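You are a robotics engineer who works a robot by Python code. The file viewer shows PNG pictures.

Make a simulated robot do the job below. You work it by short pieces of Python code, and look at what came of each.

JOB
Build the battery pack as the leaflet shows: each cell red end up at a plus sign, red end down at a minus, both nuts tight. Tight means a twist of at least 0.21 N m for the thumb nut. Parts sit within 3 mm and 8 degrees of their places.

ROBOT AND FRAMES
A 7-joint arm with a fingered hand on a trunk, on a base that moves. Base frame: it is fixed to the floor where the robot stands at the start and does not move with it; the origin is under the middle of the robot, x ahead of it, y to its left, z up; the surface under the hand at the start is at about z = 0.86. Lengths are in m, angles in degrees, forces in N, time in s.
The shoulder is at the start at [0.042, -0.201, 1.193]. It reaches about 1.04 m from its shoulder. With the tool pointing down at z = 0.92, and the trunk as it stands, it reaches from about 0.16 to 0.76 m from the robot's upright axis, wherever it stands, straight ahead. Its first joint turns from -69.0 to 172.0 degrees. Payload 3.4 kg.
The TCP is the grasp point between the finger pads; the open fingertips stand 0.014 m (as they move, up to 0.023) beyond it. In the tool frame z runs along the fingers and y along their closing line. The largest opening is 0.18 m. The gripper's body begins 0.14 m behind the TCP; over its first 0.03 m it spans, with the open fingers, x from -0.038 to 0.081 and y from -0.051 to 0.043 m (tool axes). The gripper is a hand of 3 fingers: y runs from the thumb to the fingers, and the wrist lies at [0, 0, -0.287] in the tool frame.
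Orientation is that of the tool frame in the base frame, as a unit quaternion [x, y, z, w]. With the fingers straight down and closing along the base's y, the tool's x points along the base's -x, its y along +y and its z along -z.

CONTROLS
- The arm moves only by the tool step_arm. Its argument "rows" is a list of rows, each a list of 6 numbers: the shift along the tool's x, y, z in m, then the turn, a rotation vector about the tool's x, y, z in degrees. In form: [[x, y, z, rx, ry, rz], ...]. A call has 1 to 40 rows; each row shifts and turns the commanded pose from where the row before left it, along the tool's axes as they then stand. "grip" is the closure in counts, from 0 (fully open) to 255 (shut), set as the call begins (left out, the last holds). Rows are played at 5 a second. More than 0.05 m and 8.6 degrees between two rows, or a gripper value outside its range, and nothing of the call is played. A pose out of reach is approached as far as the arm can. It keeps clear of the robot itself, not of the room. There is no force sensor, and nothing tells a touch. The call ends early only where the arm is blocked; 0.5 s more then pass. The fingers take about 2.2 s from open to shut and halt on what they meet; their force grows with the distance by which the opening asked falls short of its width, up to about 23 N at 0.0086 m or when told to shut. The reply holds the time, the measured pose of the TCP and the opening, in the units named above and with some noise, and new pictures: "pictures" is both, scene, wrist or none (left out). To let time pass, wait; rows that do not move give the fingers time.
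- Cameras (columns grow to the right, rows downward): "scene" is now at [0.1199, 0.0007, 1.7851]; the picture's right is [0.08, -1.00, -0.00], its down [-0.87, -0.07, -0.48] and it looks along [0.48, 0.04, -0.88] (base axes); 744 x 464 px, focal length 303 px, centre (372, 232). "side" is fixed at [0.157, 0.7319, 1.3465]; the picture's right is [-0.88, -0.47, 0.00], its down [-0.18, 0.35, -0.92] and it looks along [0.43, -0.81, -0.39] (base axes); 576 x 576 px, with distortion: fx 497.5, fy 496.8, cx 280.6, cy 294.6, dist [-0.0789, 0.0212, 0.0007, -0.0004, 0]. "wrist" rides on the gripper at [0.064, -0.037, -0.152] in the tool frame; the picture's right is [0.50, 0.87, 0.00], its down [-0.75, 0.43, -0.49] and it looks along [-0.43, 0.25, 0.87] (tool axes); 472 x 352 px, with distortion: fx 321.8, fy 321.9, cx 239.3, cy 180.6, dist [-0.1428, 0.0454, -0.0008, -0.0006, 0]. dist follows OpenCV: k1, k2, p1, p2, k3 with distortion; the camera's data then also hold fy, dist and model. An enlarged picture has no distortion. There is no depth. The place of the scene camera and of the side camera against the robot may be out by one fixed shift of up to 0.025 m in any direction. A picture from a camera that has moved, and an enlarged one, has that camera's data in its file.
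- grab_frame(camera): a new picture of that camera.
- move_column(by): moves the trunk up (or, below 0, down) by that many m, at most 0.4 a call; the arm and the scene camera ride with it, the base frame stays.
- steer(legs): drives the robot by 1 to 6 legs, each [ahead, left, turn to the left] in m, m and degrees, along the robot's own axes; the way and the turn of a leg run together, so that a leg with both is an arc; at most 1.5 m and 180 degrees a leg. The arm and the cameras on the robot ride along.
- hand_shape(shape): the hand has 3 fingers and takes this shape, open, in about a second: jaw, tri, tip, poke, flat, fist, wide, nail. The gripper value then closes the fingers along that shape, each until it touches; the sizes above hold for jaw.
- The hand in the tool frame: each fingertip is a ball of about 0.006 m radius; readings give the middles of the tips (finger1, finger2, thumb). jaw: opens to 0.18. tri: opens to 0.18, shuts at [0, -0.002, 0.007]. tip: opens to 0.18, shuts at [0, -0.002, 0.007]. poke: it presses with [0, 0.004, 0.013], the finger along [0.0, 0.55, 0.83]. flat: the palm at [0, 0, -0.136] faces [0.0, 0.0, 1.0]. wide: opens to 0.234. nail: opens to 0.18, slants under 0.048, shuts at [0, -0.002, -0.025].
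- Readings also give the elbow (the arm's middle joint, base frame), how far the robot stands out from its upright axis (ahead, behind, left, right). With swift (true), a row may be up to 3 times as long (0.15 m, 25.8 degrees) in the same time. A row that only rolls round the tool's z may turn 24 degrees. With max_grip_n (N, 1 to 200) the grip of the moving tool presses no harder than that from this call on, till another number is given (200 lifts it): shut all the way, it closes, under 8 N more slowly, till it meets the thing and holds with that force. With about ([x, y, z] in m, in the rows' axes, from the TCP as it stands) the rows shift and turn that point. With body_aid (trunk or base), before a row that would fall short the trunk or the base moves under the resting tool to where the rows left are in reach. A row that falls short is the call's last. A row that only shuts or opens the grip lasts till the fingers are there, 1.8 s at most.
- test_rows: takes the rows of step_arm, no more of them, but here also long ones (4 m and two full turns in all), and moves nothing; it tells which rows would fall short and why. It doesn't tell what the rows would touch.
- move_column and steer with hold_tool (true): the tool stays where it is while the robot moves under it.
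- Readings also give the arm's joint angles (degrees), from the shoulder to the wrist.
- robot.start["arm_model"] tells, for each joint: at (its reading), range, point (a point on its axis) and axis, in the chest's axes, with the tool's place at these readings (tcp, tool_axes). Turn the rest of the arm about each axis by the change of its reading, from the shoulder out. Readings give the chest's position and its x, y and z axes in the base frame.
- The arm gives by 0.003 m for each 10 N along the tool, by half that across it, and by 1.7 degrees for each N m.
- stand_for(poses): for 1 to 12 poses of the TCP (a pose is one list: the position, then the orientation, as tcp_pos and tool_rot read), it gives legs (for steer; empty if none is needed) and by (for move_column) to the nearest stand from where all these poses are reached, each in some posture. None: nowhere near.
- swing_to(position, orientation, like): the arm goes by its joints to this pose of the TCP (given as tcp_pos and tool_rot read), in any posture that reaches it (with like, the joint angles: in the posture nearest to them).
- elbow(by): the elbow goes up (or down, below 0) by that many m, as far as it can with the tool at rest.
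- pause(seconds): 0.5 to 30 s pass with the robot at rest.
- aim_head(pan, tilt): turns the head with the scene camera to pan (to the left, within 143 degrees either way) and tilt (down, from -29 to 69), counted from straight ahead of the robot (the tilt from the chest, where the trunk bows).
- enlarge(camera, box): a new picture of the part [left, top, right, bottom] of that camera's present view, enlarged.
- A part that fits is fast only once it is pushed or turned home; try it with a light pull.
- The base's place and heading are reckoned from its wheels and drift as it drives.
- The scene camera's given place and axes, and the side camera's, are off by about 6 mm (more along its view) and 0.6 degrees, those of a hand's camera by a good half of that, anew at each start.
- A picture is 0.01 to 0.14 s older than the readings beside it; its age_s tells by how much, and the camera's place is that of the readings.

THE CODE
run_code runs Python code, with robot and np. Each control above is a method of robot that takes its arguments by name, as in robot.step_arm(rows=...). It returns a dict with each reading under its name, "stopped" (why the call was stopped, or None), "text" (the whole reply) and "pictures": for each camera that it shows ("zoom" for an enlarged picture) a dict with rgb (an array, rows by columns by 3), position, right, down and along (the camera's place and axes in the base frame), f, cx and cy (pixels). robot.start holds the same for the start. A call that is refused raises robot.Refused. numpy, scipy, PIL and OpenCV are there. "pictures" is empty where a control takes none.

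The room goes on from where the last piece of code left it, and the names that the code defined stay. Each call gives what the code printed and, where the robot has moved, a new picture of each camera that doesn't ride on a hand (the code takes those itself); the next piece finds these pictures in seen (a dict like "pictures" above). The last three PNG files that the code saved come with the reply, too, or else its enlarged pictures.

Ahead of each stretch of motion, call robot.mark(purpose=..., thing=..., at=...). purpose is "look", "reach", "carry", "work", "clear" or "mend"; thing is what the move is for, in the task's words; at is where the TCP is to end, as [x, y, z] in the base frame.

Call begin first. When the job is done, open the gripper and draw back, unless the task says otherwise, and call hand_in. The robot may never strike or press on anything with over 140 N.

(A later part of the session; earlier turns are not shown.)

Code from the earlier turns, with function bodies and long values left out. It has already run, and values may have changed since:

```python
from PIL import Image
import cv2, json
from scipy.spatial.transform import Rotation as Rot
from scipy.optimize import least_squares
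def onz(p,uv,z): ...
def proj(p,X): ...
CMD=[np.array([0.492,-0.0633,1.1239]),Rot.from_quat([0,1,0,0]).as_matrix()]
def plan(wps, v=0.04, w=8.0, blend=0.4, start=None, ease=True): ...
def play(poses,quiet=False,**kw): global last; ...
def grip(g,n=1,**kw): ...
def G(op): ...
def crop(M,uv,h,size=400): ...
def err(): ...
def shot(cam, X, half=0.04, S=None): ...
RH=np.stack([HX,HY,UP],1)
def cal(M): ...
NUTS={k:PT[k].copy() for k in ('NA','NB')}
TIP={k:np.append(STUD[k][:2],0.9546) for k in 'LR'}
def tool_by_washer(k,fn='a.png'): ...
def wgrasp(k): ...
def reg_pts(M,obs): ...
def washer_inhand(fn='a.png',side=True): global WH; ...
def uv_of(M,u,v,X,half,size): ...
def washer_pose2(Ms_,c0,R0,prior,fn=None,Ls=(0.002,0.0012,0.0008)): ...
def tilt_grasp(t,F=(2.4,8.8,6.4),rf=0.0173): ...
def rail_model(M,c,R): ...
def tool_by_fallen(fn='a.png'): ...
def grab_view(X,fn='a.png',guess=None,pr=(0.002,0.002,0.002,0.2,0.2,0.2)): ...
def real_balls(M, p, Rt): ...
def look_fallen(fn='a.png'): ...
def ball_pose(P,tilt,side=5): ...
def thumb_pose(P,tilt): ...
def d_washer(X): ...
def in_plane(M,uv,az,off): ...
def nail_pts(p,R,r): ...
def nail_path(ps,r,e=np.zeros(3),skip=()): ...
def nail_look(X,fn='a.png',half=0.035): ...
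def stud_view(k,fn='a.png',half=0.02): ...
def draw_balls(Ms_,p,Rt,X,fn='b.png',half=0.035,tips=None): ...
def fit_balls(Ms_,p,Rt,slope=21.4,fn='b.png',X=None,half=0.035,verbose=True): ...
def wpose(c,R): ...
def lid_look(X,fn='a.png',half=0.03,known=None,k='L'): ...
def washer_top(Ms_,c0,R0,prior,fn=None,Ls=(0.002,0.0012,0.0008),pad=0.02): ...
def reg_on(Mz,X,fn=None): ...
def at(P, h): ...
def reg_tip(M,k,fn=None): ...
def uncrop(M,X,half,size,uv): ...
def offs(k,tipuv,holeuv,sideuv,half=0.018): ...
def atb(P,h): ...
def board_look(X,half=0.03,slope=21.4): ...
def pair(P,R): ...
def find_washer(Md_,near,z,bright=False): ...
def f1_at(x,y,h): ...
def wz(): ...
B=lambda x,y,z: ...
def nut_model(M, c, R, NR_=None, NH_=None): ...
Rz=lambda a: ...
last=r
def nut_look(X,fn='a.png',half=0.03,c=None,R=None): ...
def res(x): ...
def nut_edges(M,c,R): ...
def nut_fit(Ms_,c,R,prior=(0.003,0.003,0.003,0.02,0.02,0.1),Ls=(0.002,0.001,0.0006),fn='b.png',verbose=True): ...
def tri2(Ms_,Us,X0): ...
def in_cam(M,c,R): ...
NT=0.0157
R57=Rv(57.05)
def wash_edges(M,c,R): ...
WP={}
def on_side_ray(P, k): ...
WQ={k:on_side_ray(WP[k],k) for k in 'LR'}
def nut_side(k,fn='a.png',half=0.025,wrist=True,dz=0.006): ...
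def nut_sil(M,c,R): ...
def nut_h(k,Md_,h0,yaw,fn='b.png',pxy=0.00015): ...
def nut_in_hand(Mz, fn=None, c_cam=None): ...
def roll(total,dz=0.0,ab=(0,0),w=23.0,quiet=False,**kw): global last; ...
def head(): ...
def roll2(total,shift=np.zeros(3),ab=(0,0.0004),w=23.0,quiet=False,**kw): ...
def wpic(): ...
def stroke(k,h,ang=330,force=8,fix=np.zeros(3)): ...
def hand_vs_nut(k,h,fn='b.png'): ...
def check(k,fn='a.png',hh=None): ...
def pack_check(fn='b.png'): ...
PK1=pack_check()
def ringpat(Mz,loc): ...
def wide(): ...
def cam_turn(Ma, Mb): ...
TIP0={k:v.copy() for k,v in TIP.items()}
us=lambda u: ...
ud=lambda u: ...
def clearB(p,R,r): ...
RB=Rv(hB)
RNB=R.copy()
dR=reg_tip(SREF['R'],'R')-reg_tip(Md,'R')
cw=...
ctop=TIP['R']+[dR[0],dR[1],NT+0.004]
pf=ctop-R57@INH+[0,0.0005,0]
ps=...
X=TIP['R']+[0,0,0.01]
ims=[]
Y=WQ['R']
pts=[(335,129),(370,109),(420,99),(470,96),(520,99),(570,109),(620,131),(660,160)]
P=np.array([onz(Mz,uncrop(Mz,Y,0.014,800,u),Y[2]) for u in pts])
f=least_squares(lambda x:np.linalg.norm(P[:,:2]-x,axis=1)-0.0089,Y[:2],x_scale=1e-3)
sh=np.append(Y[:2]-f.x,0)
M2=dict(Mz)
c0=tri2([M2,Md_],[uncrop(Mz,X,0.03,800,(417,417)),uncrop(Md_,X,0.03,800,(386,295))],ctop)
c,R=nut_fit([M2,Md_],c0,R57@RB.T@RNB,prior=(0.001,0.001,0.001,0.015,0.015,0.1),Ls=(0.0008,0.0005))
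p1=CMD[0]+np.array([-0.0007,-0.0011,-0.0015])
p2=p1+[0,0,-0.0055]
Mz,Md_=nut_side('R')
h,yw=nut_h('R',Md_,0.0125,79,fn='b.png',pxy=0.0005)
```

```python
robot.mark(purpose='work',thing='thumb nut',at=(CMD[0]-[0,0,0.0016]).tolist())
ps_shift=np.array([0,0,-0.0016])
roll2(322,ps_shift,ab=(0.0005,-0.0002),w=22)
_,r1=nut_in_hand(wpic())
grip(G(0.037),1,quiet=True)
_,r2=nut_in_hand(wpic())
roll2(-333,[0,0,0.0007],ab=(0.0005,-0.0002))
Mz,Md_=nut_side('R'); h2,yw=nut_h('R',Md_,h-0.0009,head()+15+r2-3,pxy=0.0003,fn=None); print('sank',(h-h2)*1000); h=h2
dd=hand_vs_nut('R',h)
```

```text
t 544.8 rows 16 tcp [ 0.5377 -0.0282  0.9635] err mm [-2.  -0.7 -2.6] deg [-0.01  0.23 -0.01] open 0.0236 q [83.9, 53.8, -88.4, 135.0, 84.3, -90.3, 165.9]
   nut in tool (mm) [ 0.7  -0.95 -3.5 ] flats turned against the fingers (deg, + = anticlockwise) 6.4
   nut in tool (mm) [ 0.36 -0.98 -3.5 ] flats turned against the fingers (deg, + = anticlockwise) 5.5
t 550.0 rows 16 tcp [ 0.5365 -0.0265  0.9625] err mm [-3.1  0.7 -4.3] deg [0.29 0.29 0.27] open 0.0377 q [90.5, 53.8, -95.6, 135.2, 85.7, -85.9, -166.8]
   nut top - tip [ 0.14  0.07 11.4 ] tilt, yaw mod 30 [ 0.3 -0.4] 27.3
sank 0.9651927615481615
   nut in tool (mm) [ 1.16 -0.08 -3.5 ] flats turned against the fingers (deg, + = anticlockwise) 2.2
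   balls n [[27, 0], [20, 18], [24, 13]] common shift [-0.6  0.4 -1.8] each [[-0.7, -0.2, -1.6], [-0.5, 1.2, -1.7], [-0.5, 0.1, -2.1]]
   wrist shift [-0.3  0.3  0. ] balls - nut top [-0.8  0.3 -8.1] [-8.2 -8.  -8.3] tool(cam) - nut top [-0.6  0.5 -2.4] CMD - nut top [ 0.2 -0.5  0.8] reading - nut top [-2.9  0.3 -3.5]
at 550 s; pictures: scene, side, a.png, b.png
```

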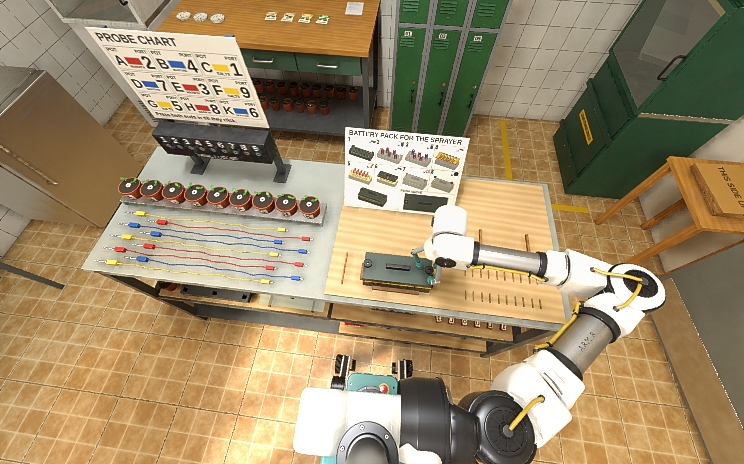

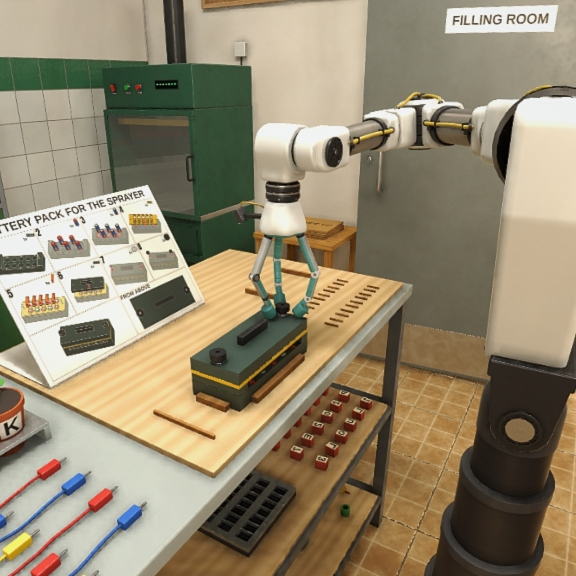

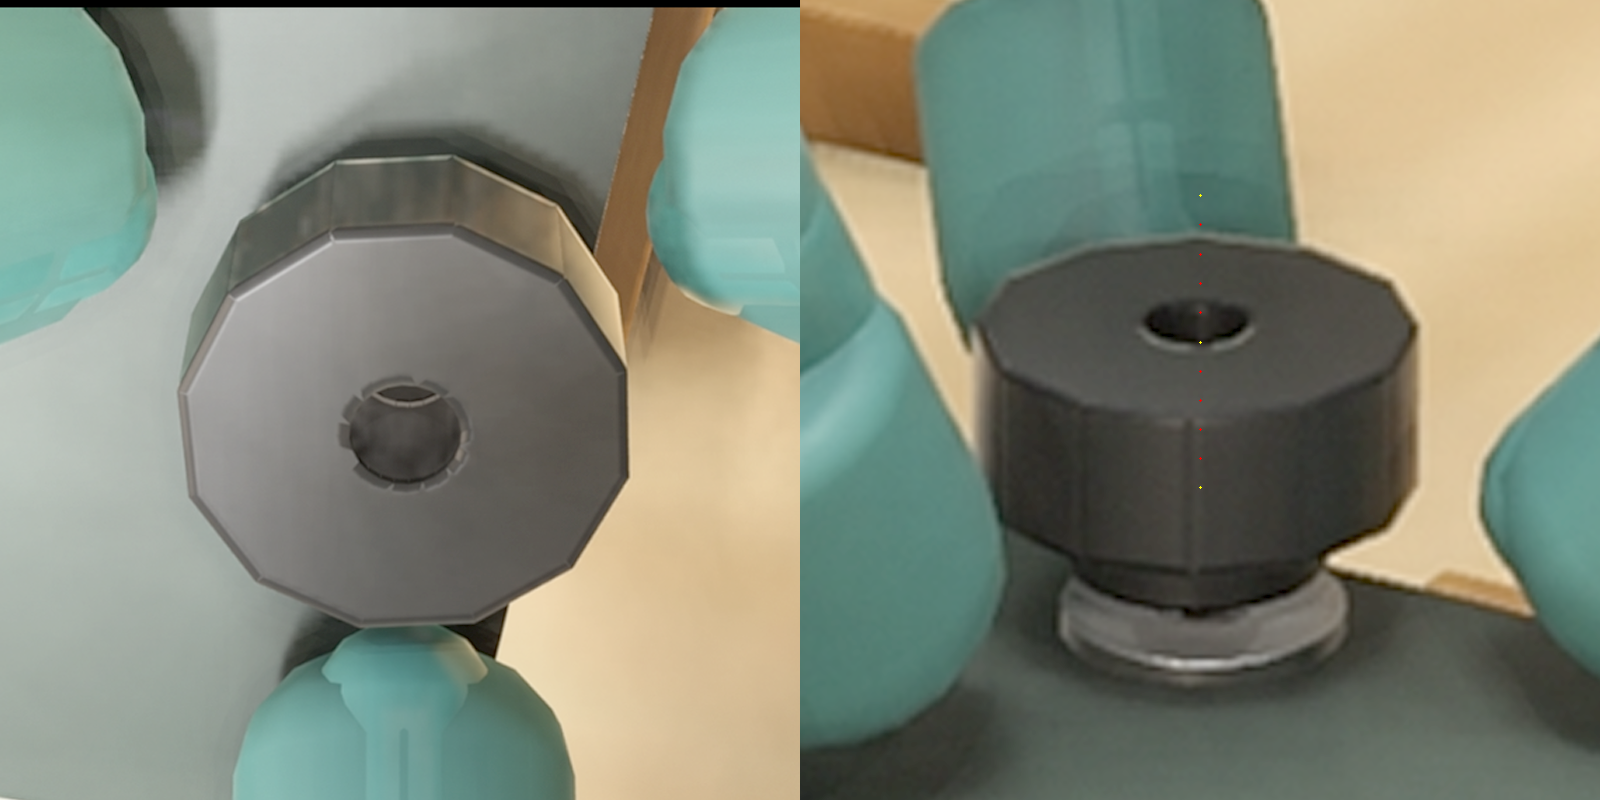

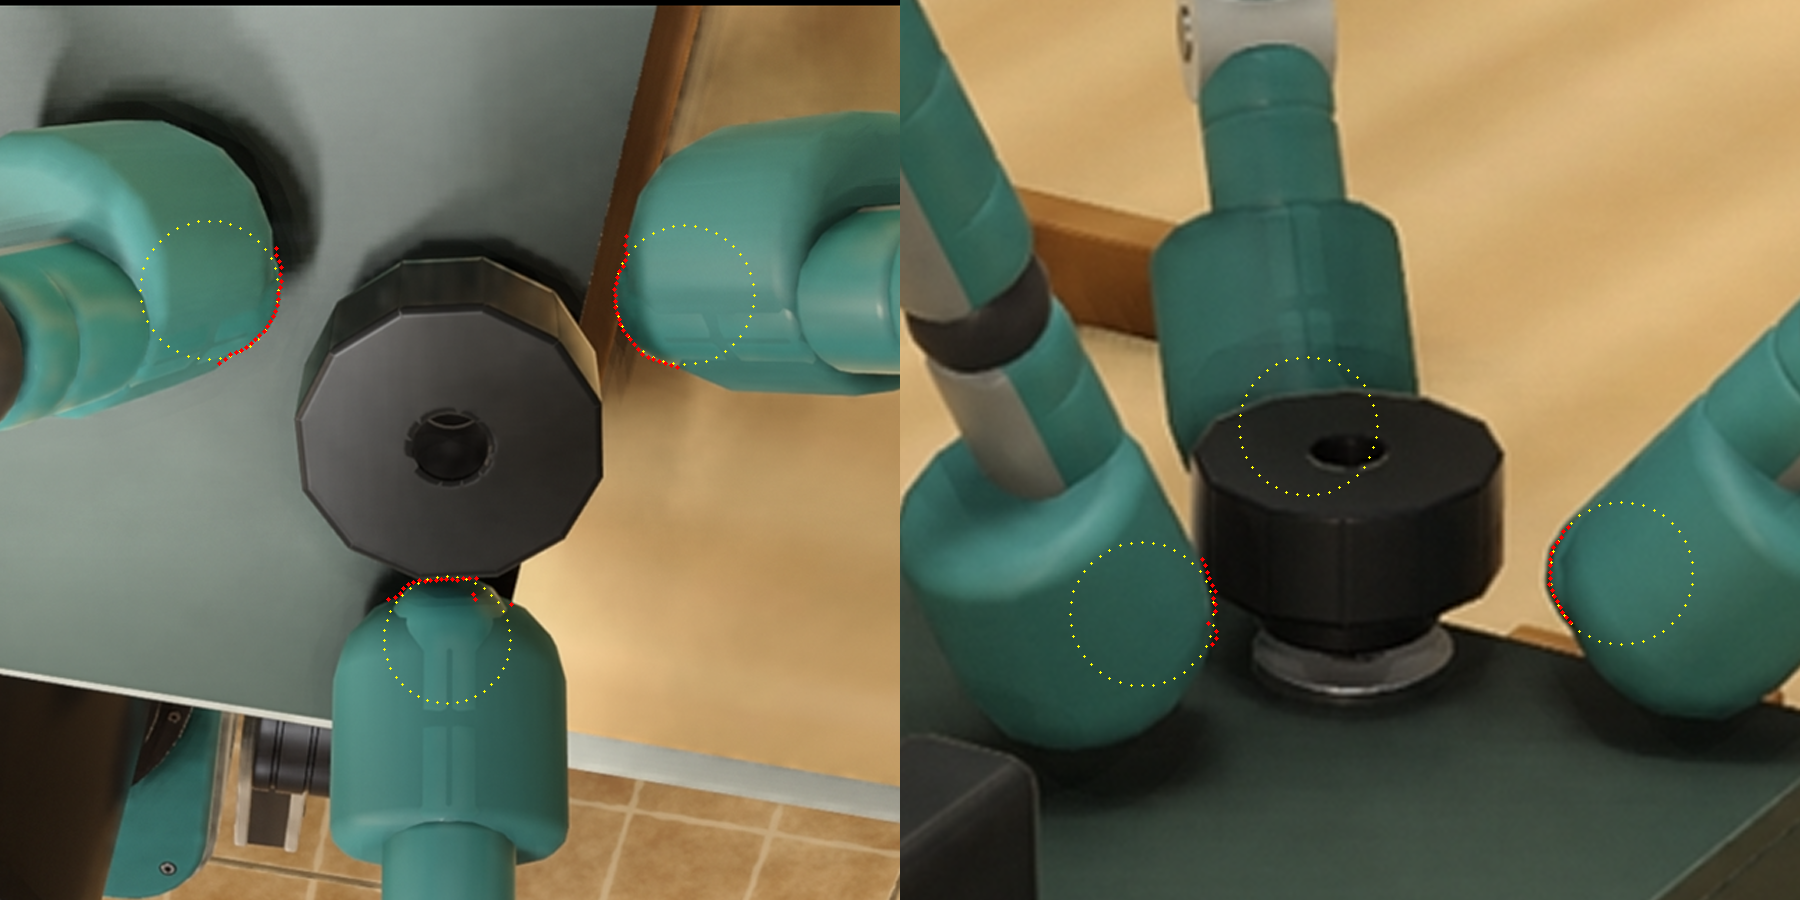

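```python
def stroke2(k,h,fix):
    ang=min(332,165.5-last['joint angles'][6])
    grip(G(0.016),1,quiet=True,max_grip_n=8)
    roll2(ang,[0,0,-0.001*ang/360],ab=(0.0003,0),w=22,quiet=True)
    _,r1=nut_in_hand(wpic())
    grip(G(0.037),1,quiet=True)
    _,r2=nut_in_hand(wpic())
    back=float(np.clip(330+r2,327,last['joint angles'][6]+168))
    roll2(-back,fix,ab=(0.0003,0))
    Mz,Md_=nut_side(k); h2,yw=nut_h(k,Md_,h-0.001*ang/360,head()+15+r2-(back-330),pxy=0.0003,fn=None); print('turned',round(ang),'sank mm',round((h-h2)*1000,2),'head',round(head(),1))
    dd=hand_vs_nut(k,h2); return h2,dd
robot.mark(purpose='work',thing='thumb nut',at=(CMD[0]-[0,0,0.001]).tolist())
for i in range(3):
    fix=np.array([np.clip(-0.5*dd[0],-0.0006,0.0006),np.clip(-0.5*dd[1],-0.0006,0.0006),np.clip(0.6*(-0.006-dd[2]),-0.001,0.0012)])
    h0=h; h,dd=stroke2('R',h,fix)
    if not (0.0006<h0-h<0.0012) or np.abs(dd[:2]).max()>0.0025 or not -0.0092<dd[2]<-0.003: print('look first'); break
```

```text
nut in tool (mm) [ 0.52 -0.31 -3.49] flats turned against the fingers (deg, + = anticlockwise) 4.8
   nut in tool (mm) [ 0.52 -0.49 -3.5 ] flats turned against the fingers (deg, + = anticlockwise) 4.6
t 560.6 rows 16 tcp [ 0.5376 -0.0277  0.963 ] err mm [-2.4 -0.3 -4.1] deg [0.36 0.05 0.32] open 0.0367 q [89.9, 53.8, -95.6, 135.1, 85.0, -85.8, -167.8]
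   nut top - tip [ 0.14  0.06 10.66] tilt, yaw mod 30 [ 0.4 -0.5] 23.1
turned 332 sank mm 0.74 head 68.9
   nut in tool (mm) [ 1.29 -0.48 -3.49] flats turned against the fingers (deg, + = anticlockwise) 1.5
   balls n [[27, 0], [25, 18], [24, 15]] common shift [-0.9  0.8 -1.4] each [[-0.4, 0.5, -1.5], [-1.0, 1.5, -1.1], [-1.3, 0.3, -1.6]]
   wrist shift [-2.3  0.7  0. ] balls - nut top [-0.2  0.8 -6.6] [-6.6 -6.2 -6.9] tool(cam) - nut top [ 0.2  0.3 -0.4] CMD - nut top [ 0.6 -0.6  1.8] reading - nut top [-1.8 -0.9 -2.3]
   nut in tool (mm) [ 1.77 -0.11 -3.48] flats turned against the fingers (deg, + = anticlockwise) 4.6
   nut in tool (mm) [ 1.64 -0.64 -3.48] flats turned against the fingers (deg, + = anticlockwise) 4.9
t 570.6 rows 16 tcp [ 0.5385 -0.0278  0.962 ] err mm [-1.6 -0.  -4.5] deg [0.11 0.56 0.15] open 0.0377 q [90.9, 53.5, -96.2, 134.9, 85.8, -85.8, -167.4]
   nut top - tip [0.15 0.07 9.6 ] tilt, yaw mod 30 [ 0.3 -0.2] 27.9
turned 332 sank mm 1.06 head 68.6
   nut in tool (mm) [ 0.51  0.07 -3.51] flats turned against the fingers (deg, + = anticlockwise) 1.8
   balls n [[27, 0], [23, 18], [25, 15]] common shift [-1.1  1.6 -3.3] each [[-0.9, 1.0, -3.2], [-1.6, 2.1, -3.0], [-0.8, 1.6, -3.7]]
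   wrist shift [-2.5  1.4  0. ] balls - nut top [-0.4  0.5 -8.1] [-8.4 -7.3 -8.5] tool(cam) - nut top [-0.2  0.3 -2.9] CMD - nut top [ 0.7 -1.   2.3] reading - nut top [-0.9 -1.  -2.2]
   nut in tool (mm) [ 0.63 -0.7  -3.5 ] flats turned against the fingers (deg, + = anticlockwise) 4.3
   nut in tool (mm) [ 0.61 -0.61 -3.5 ] flats turned against the fingers (deg, + = anticlockwise) 4.8
t 580.7 rows 16 tcp [ 0.5374 -0.0289  0.9617] err mm [-2.9 -0.9 -5.1] deg [0.08 0.45 0.43] open 0.036 q [89.7, 53.7, -95.4, 135.0, 85.1, -86.1, -168.0]
   nut top - tip [0.04 0.02 8.72] tilt, yaw mod 30 [ 0.4 -0.3] 24.7
turned 332 sank mm 0.88 head 68.9
   nut in tool (mm) [ 0.93 -0.57 -3.51] flats turned against the fingers (deg, + = anticlockwise) 2.4
   balls n [[27, 0], [21, 18], [25, 11]] common shift [-1.   1.1 -3.4] each [[-0.1, 0.8, -3.6], [-1.8, 1.9, -2.7], [-1.1, 0.7, -3.8]]
   wrist shift [-0.9  1.4  0. ] balls - nut top [-0.1  0.2 -7. ] [-6.8 -6.5 -7.7] tool(cam) - nut top [ 0.3 -0.  -0.9] CMD - nut top [ 0.9 -1.3  3.5] reading - nut top [-2.  -2.1 -1.6]
at 581 s; pictures: scene, side, a.png, b.png
```

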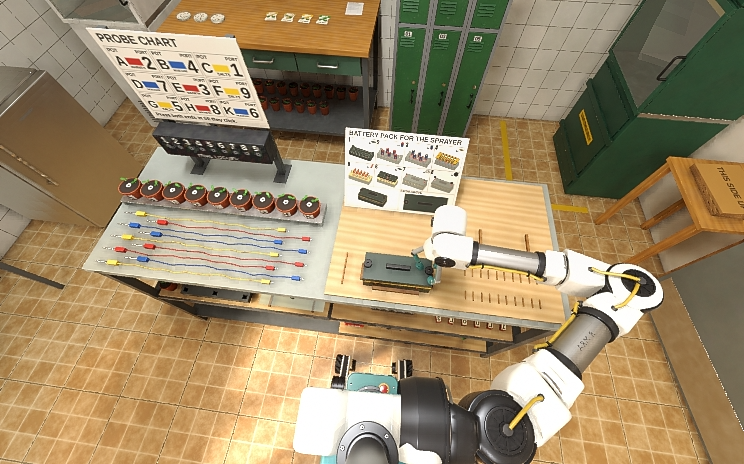

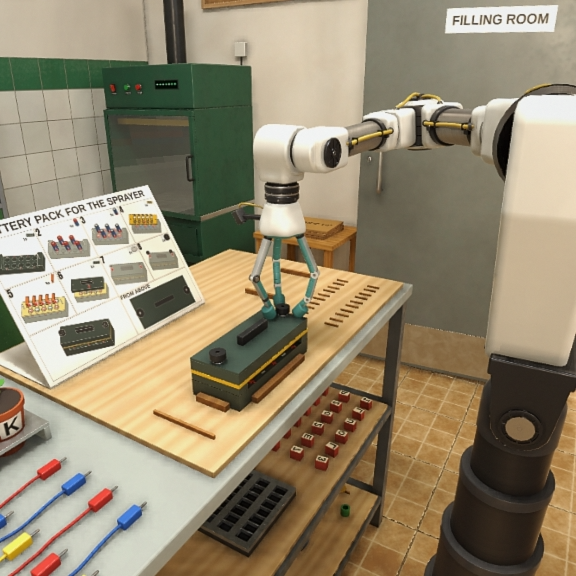

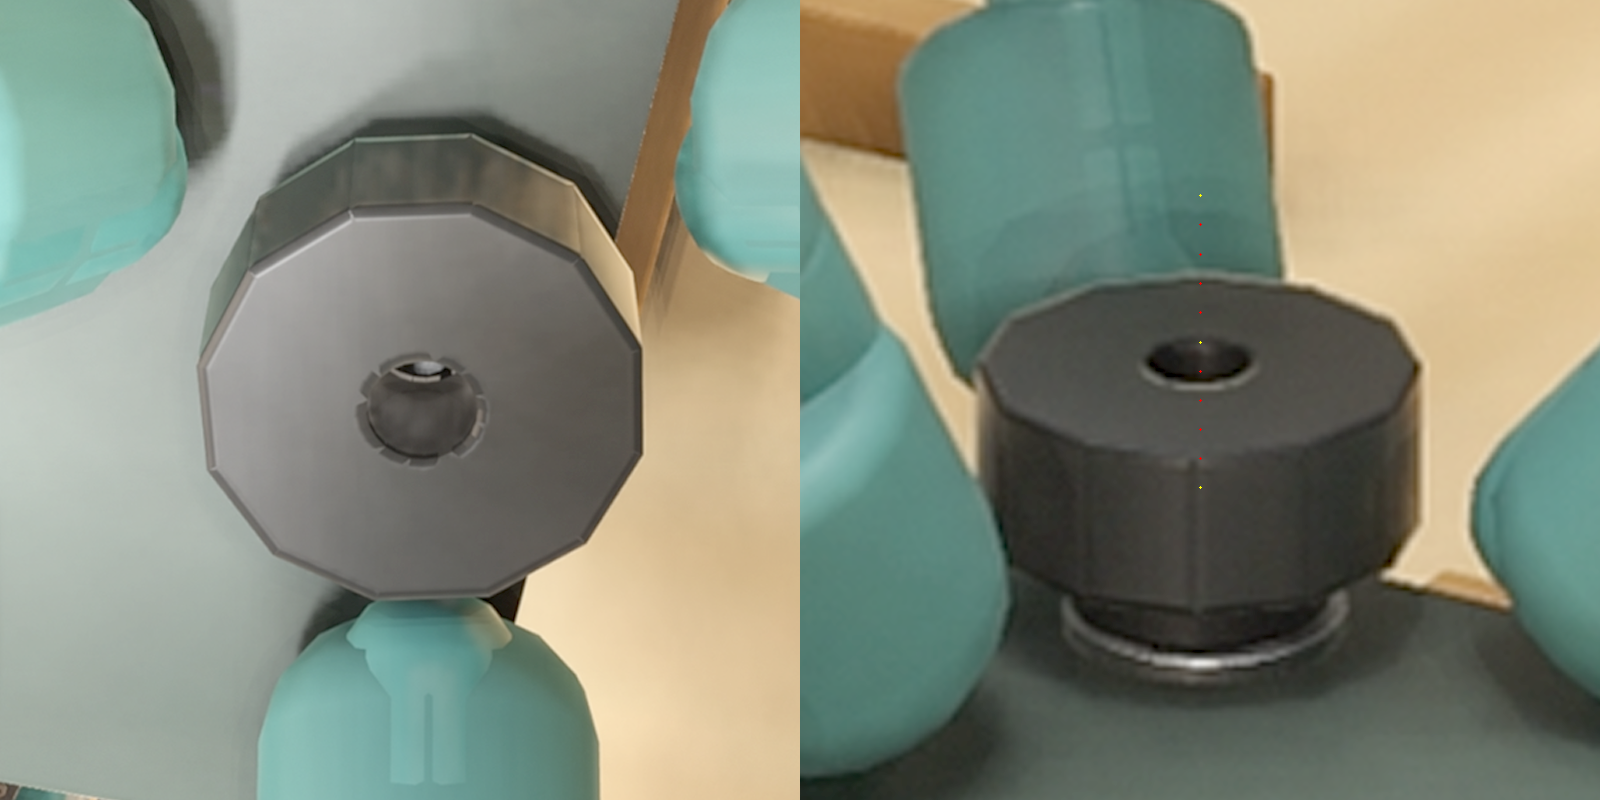

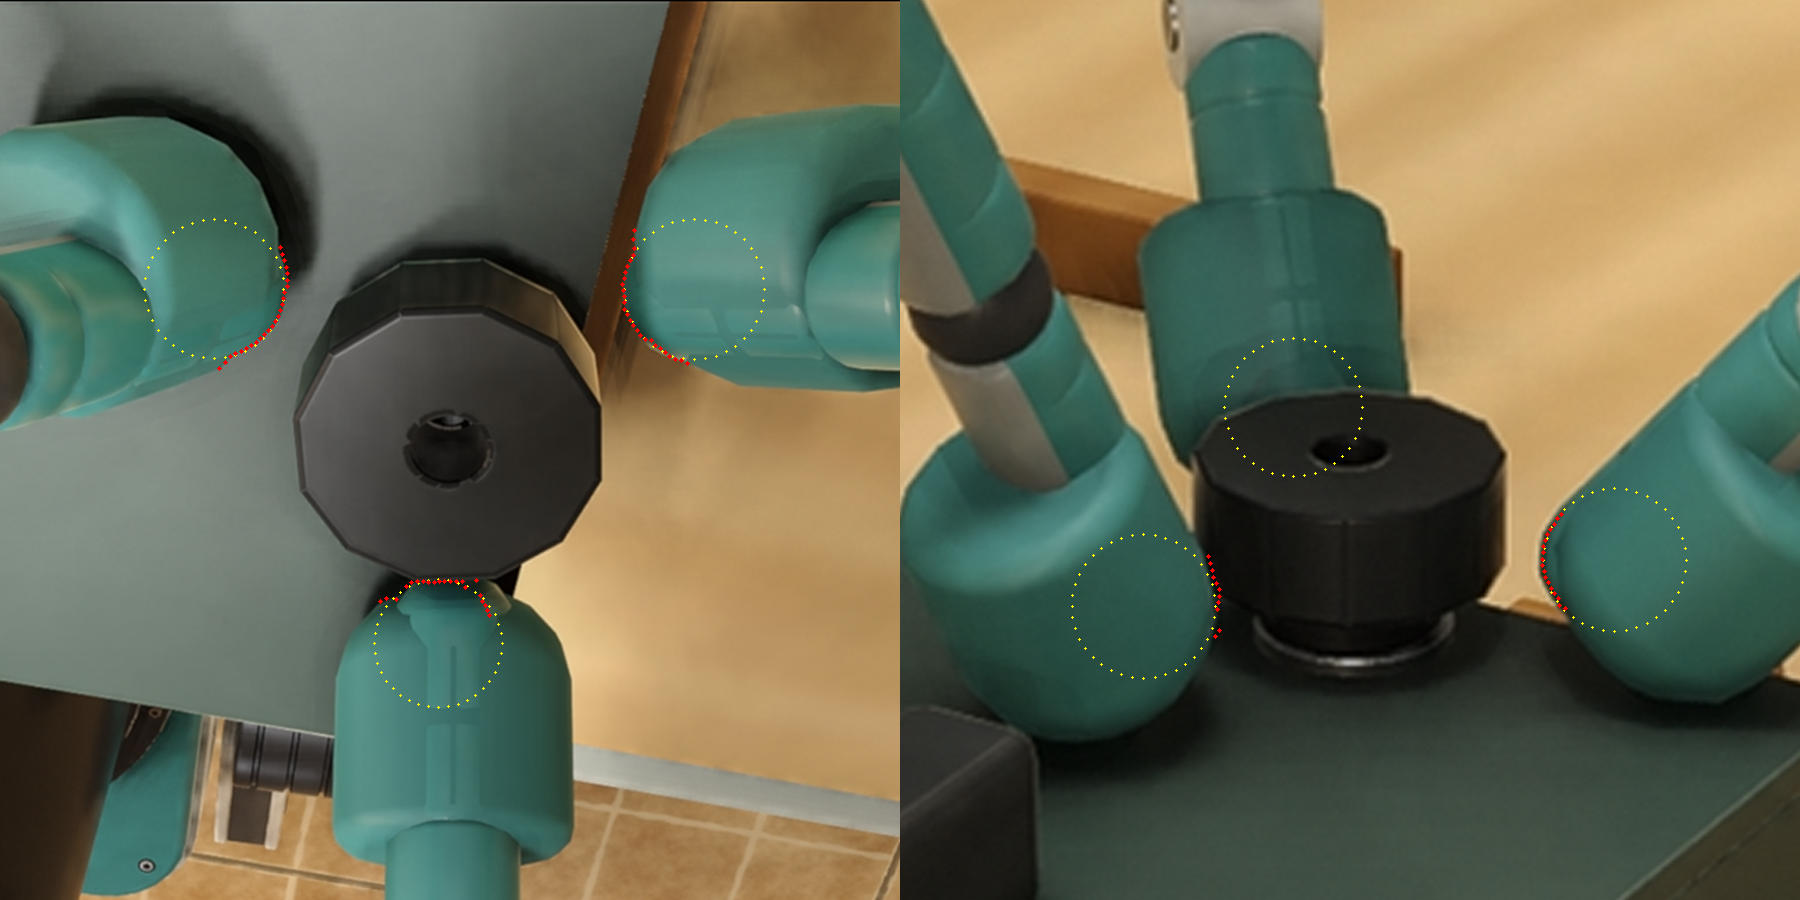

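```python
robot.mark(purpose='work',thing='thumb nut',at=(CMD[0]-[0,0,0.0007]).tolist())
grip(255,1,max_grip_n=200)
Mz,Md_,rel=check('R','b.png'); loc,_=nut_in_hand(Mz)
ab=np.clip(loc[:2]-[0.0008,-0.0004],-0.0015,0.0015); print('pivot',ab*1000)
roll2(240,[0,0,-0.0006],ab=ab,w=18)
Mz,Md_,rel=check('R'); h2,yw=nut_h('R',Md_,h-0.00066,head()+15+rel,fn=None,pxy=0.0005)
```

```text
t 581.9 rows 1 tcp [ 0.537  -0.0277  0.9612] err mm [-3.3  0.3 -5.6] deg [0.29 0.3  0.32] open 0.0238 q [89.7, 53.7, -95.4, 134.9, 85.1, -86.1, -167.9]
   nut in tool (mm) [ 0.35 -0.11 -3.5 ] flats turned against the fingers (deg, + = anticlockwise) 2.6
   head 68.9 q7 -167.9 twist err 0.32 tips [[0.0134, 0.0076, 0.006], [-0.0153, 0.0091, 0.007], [0.0008, -0.0163, 0.0058]]
   nut in tool (mm) [ 0.35 -0.11 -3.5 ] flats turned against the fingers (deg, + = anticlockwise) 2.6
pivot [-0.4535  0.2921]
t 586.1 rows 15 tcp [ 0.5371 -0.0279  0.9625] err mm [-2.3 -0.2 -3.7] deg [0.38 0.27 0.46] open 0.0237 q [86.0, 54.1, -91.2, 135.5, 84.3, -88.2, 72.0]
   nut in tool (mm) [ 0.8   0.56 -3.49] flats turned against the fingers (deg, + = anticlockwise) 11.3
   head 189.0 q7 72.0 twist err 0.46 tips [[0.0134, 0.0076, 0.006], [-0.0137, 0.0102, 0.0065], [0.0006, -0.0151, 0.0062]]
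   nut top - tip [0.26 0.1  8.89] tilt, yaw mod 30 [-0.5 -0. ] 7.3
at 586 s; pictures: scene, side, b.png, a.png
```

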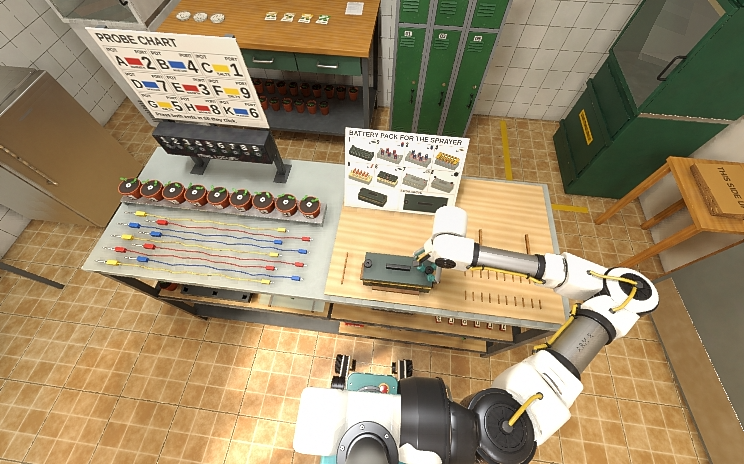

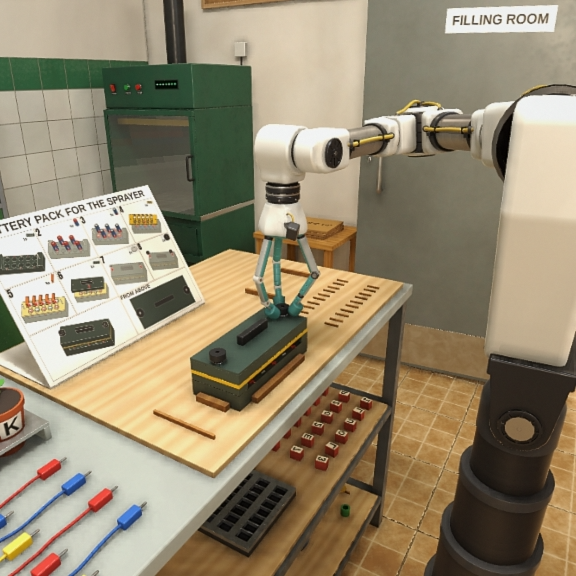

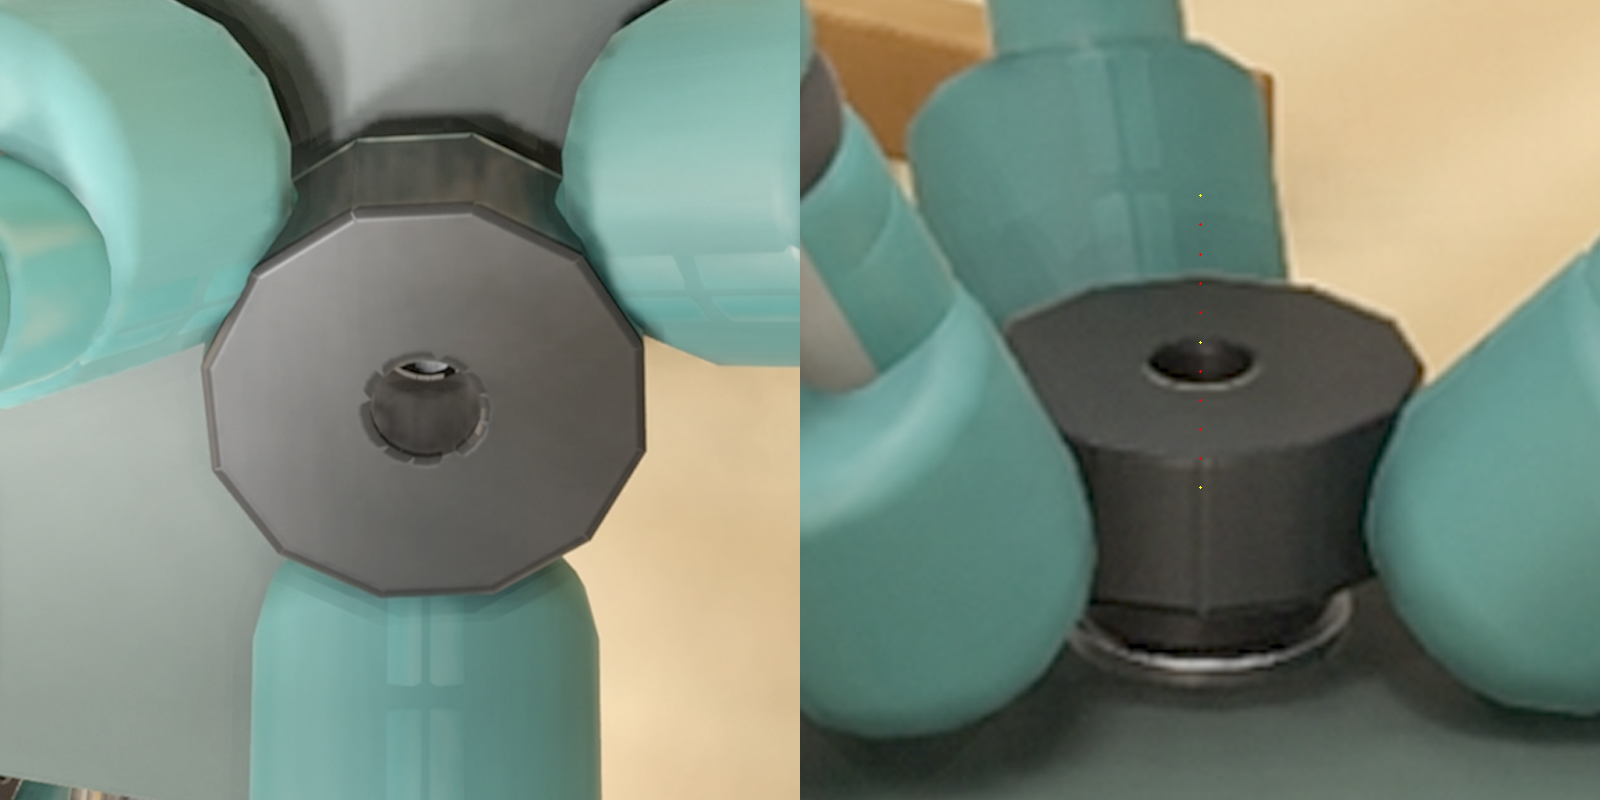

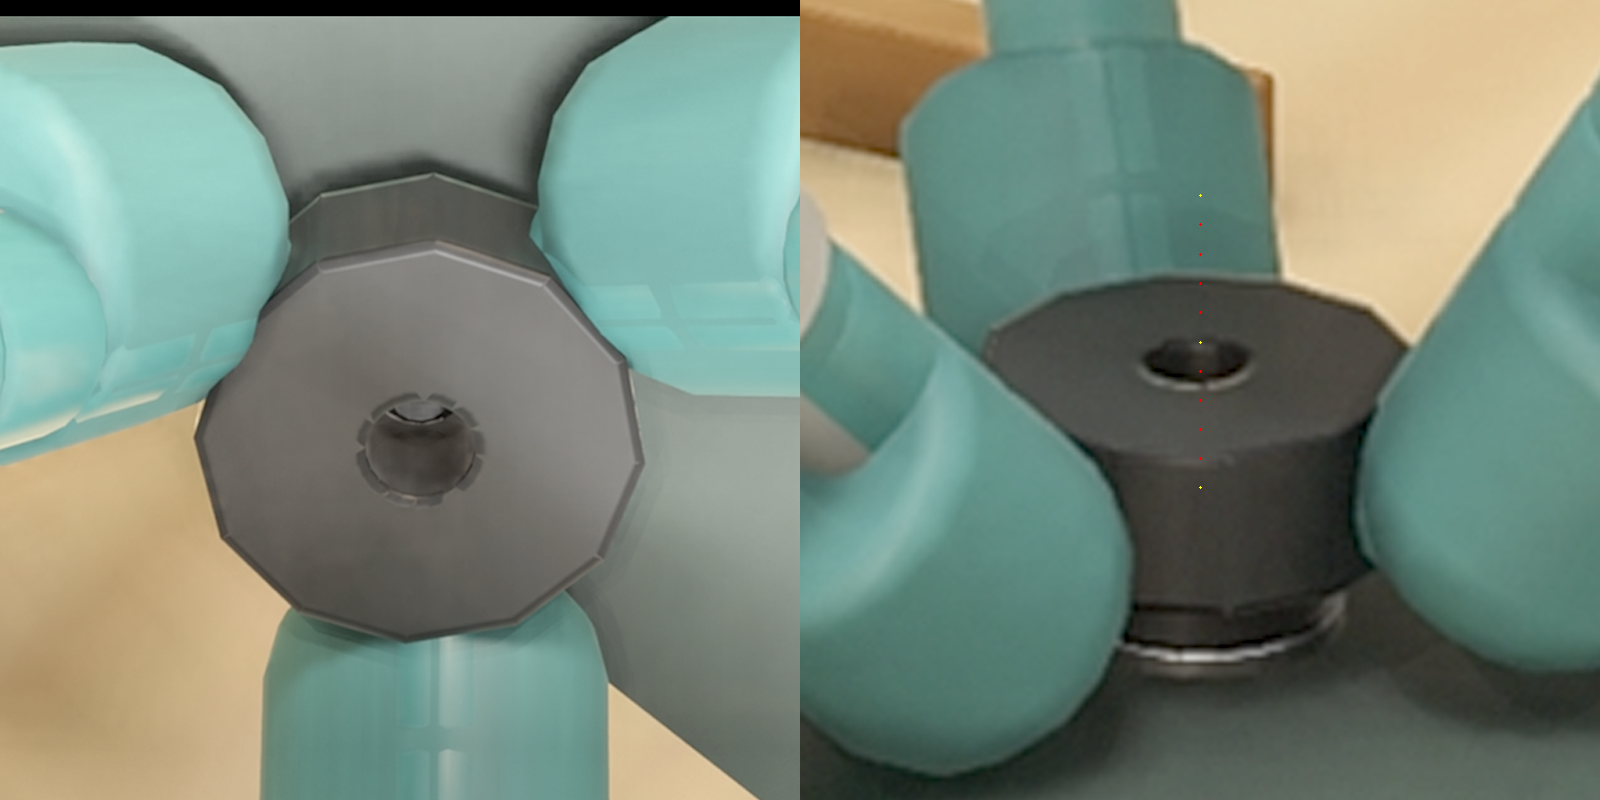

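```python
import os
print(os.listdir('.'))
im,A,_=crop(Mz,proj(Mz,TIP['R']+[0,0,0.006])[0],0.025*Mz['f']/np.linalg.norm(TIP['R']+[0,0,0.006]-Mz['position']),800)
try:
    Ib=np.array(Image.open('b.png').convert('RGB')); Ia=np.array(Image.open('a.png').convert('RGB'))
    t=[cv2.resize(I[y-90:y+90,x-90:x+90],(720,720),interpolation=cv2.INTER_CUBIC) for I,(x,y) in ((Ib,(426,408)),(Ia,(421,449)))]
    Image.fromarray(np.clip((np.hstack(t).astype(float)-50)*2.2,0,255).astype(np.uint8)).save('c.png')
except Exception as e: print(e)
M=cal(shot('side',np.array([0.545,0.09,0.9]),0.15))
Image.fromarray(M['rgb']).resize((1152,1152),Image.BICUBIC).save('b.png')
d=np.abs(M['rgb'].astype(int)-PK1['rgb'].astype(int)).mean(2); Image.fromarray(np.clip(d*4,0,255).astype(np.uint8)).resize((1152,1152),Image.BICUBIC).save('a.png')
Ml=cal(shot('side',TIP['L'],0.04)); nut_h('L',Ml,0.008,22,fn=None,pxy=0.0006)
```

```text
['now.json', '.link', 'w2.png', '.new', 'a.png', '.mark', 'c.png', '.shown', 'd.png', 'e.png', 'printed.txt', 'pics', 'f.png', 'b.png']
   nut top - tip [-0.48 -0.41  8.16] tilt, yaw mod 30 [0.4 0.2] 22.8
at 586 s; pictures: c.png, b.png, a.png
```

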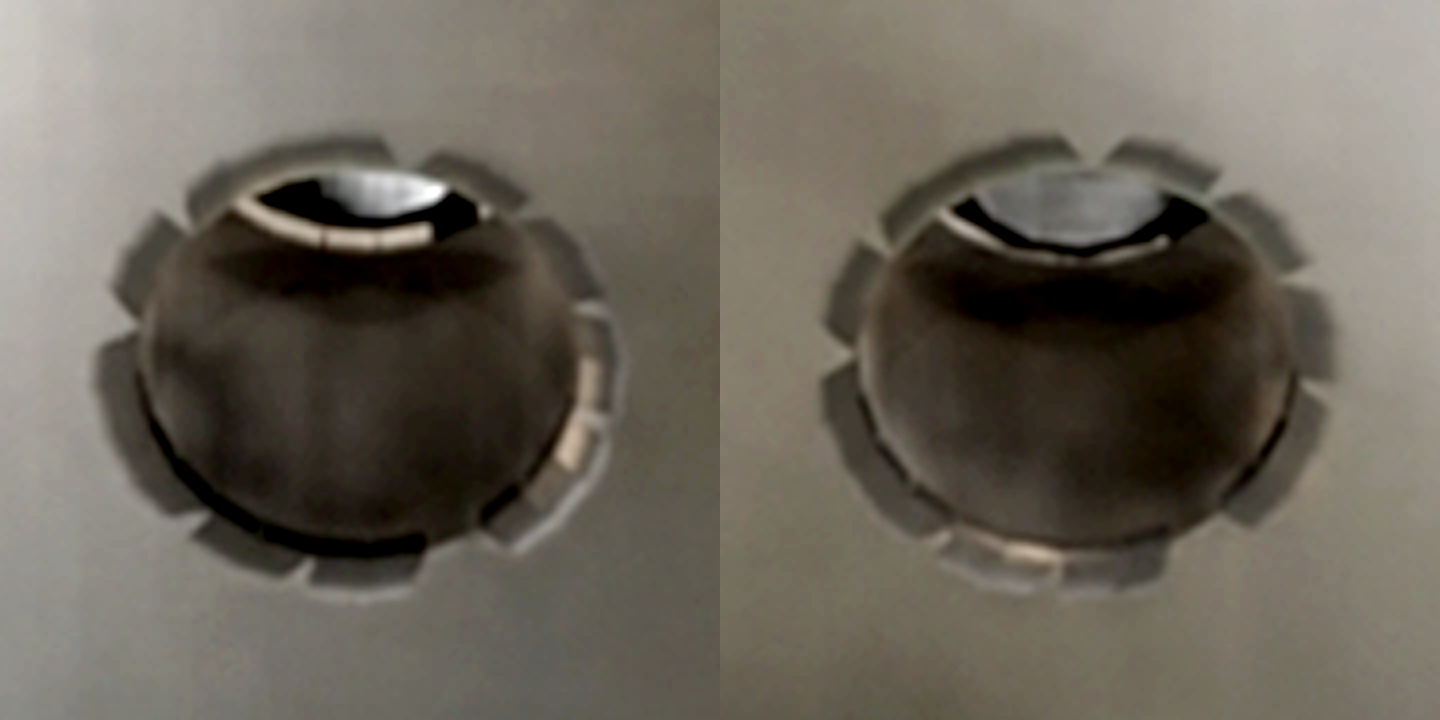

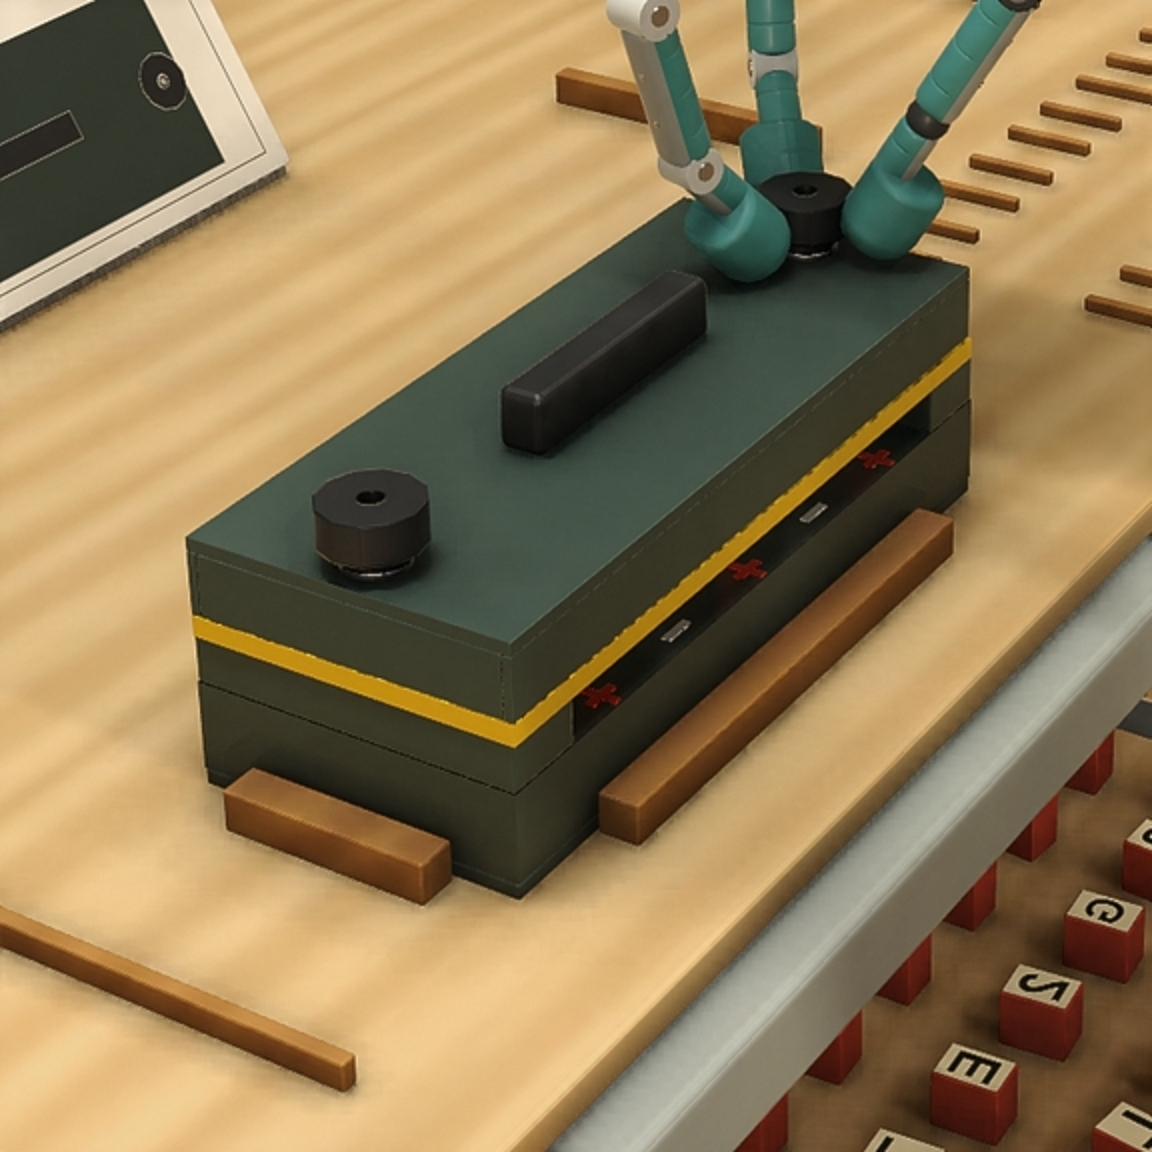

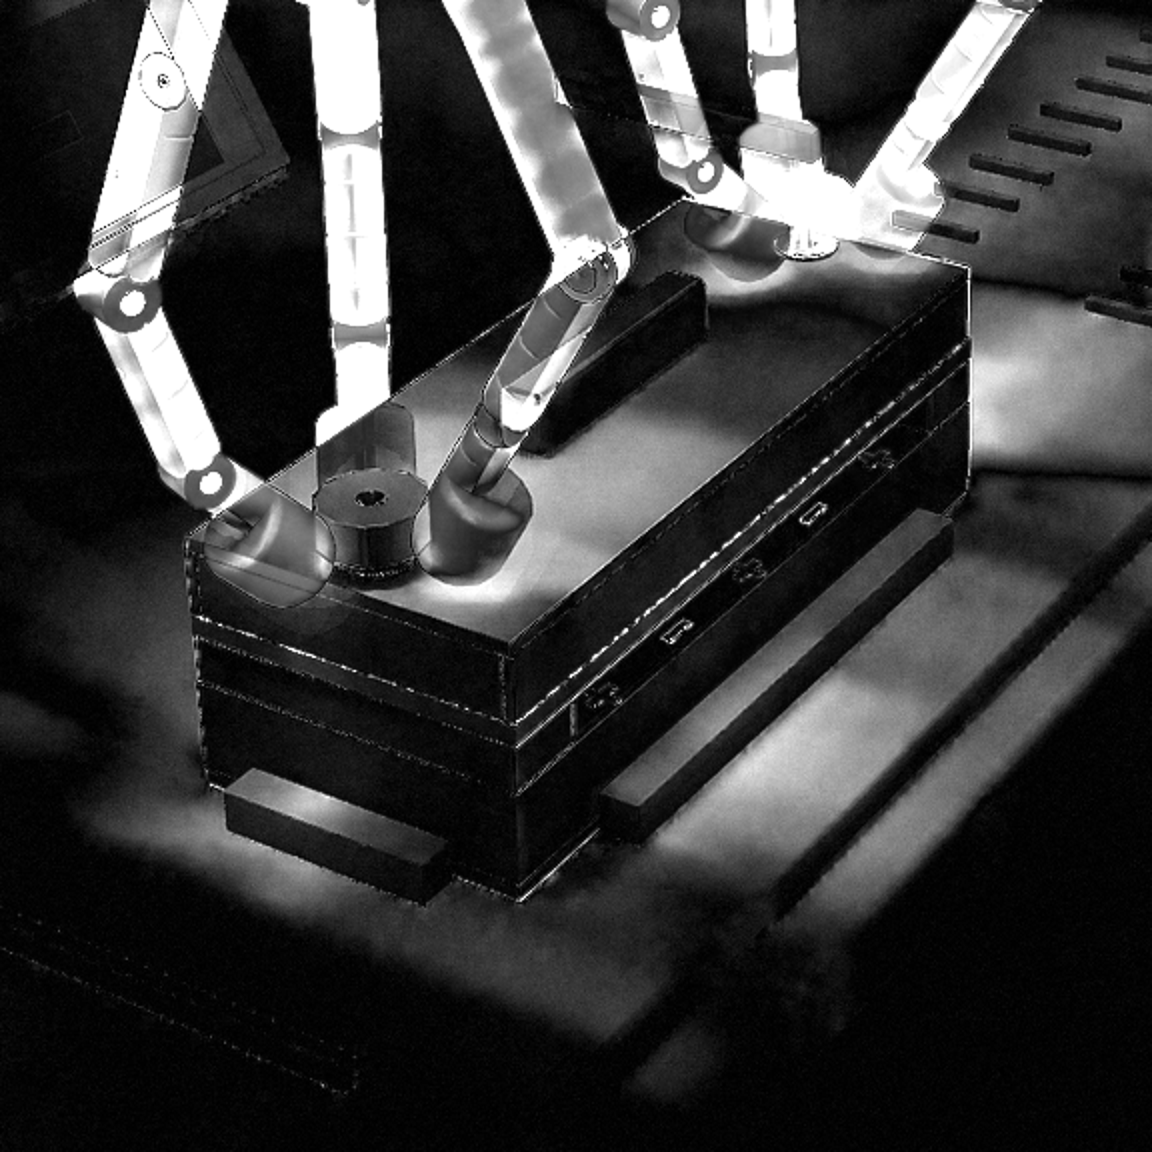

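```python
roll2(45,[0,0,-0.0013],ab=(0,0),w=9)
Mz,Md_,rel=check('R'); print('nut yaw mod 30',(head()+15+rel)%30)
```

```text
t 587.7 rows 5 tcp [ 0.5374 -0.0278  0.9608] err mm [-2.  -0.1 -4.1] deg [0.46 0.11 0.72] open 0.0236 q [84.9, 54.2, -90.3, 135.4, 83.8, -88.6, 116.6]
   nut in tool (mm) [ 0.87  0.39 -3.48] flats turned against the fingers (deg, + = anticlockwise) -7.8
   head 144.0 q7 116.6 twist err 0.72 tips [[0.0149, 0.0046, 0.006], [-0.0131, 0.0107, 0.0054], [0.0006, -0.0151, 0.0062]]
nut yaw mod 30 1.1973312380154937
at 588 s; pictures: scene, side, a.png
```

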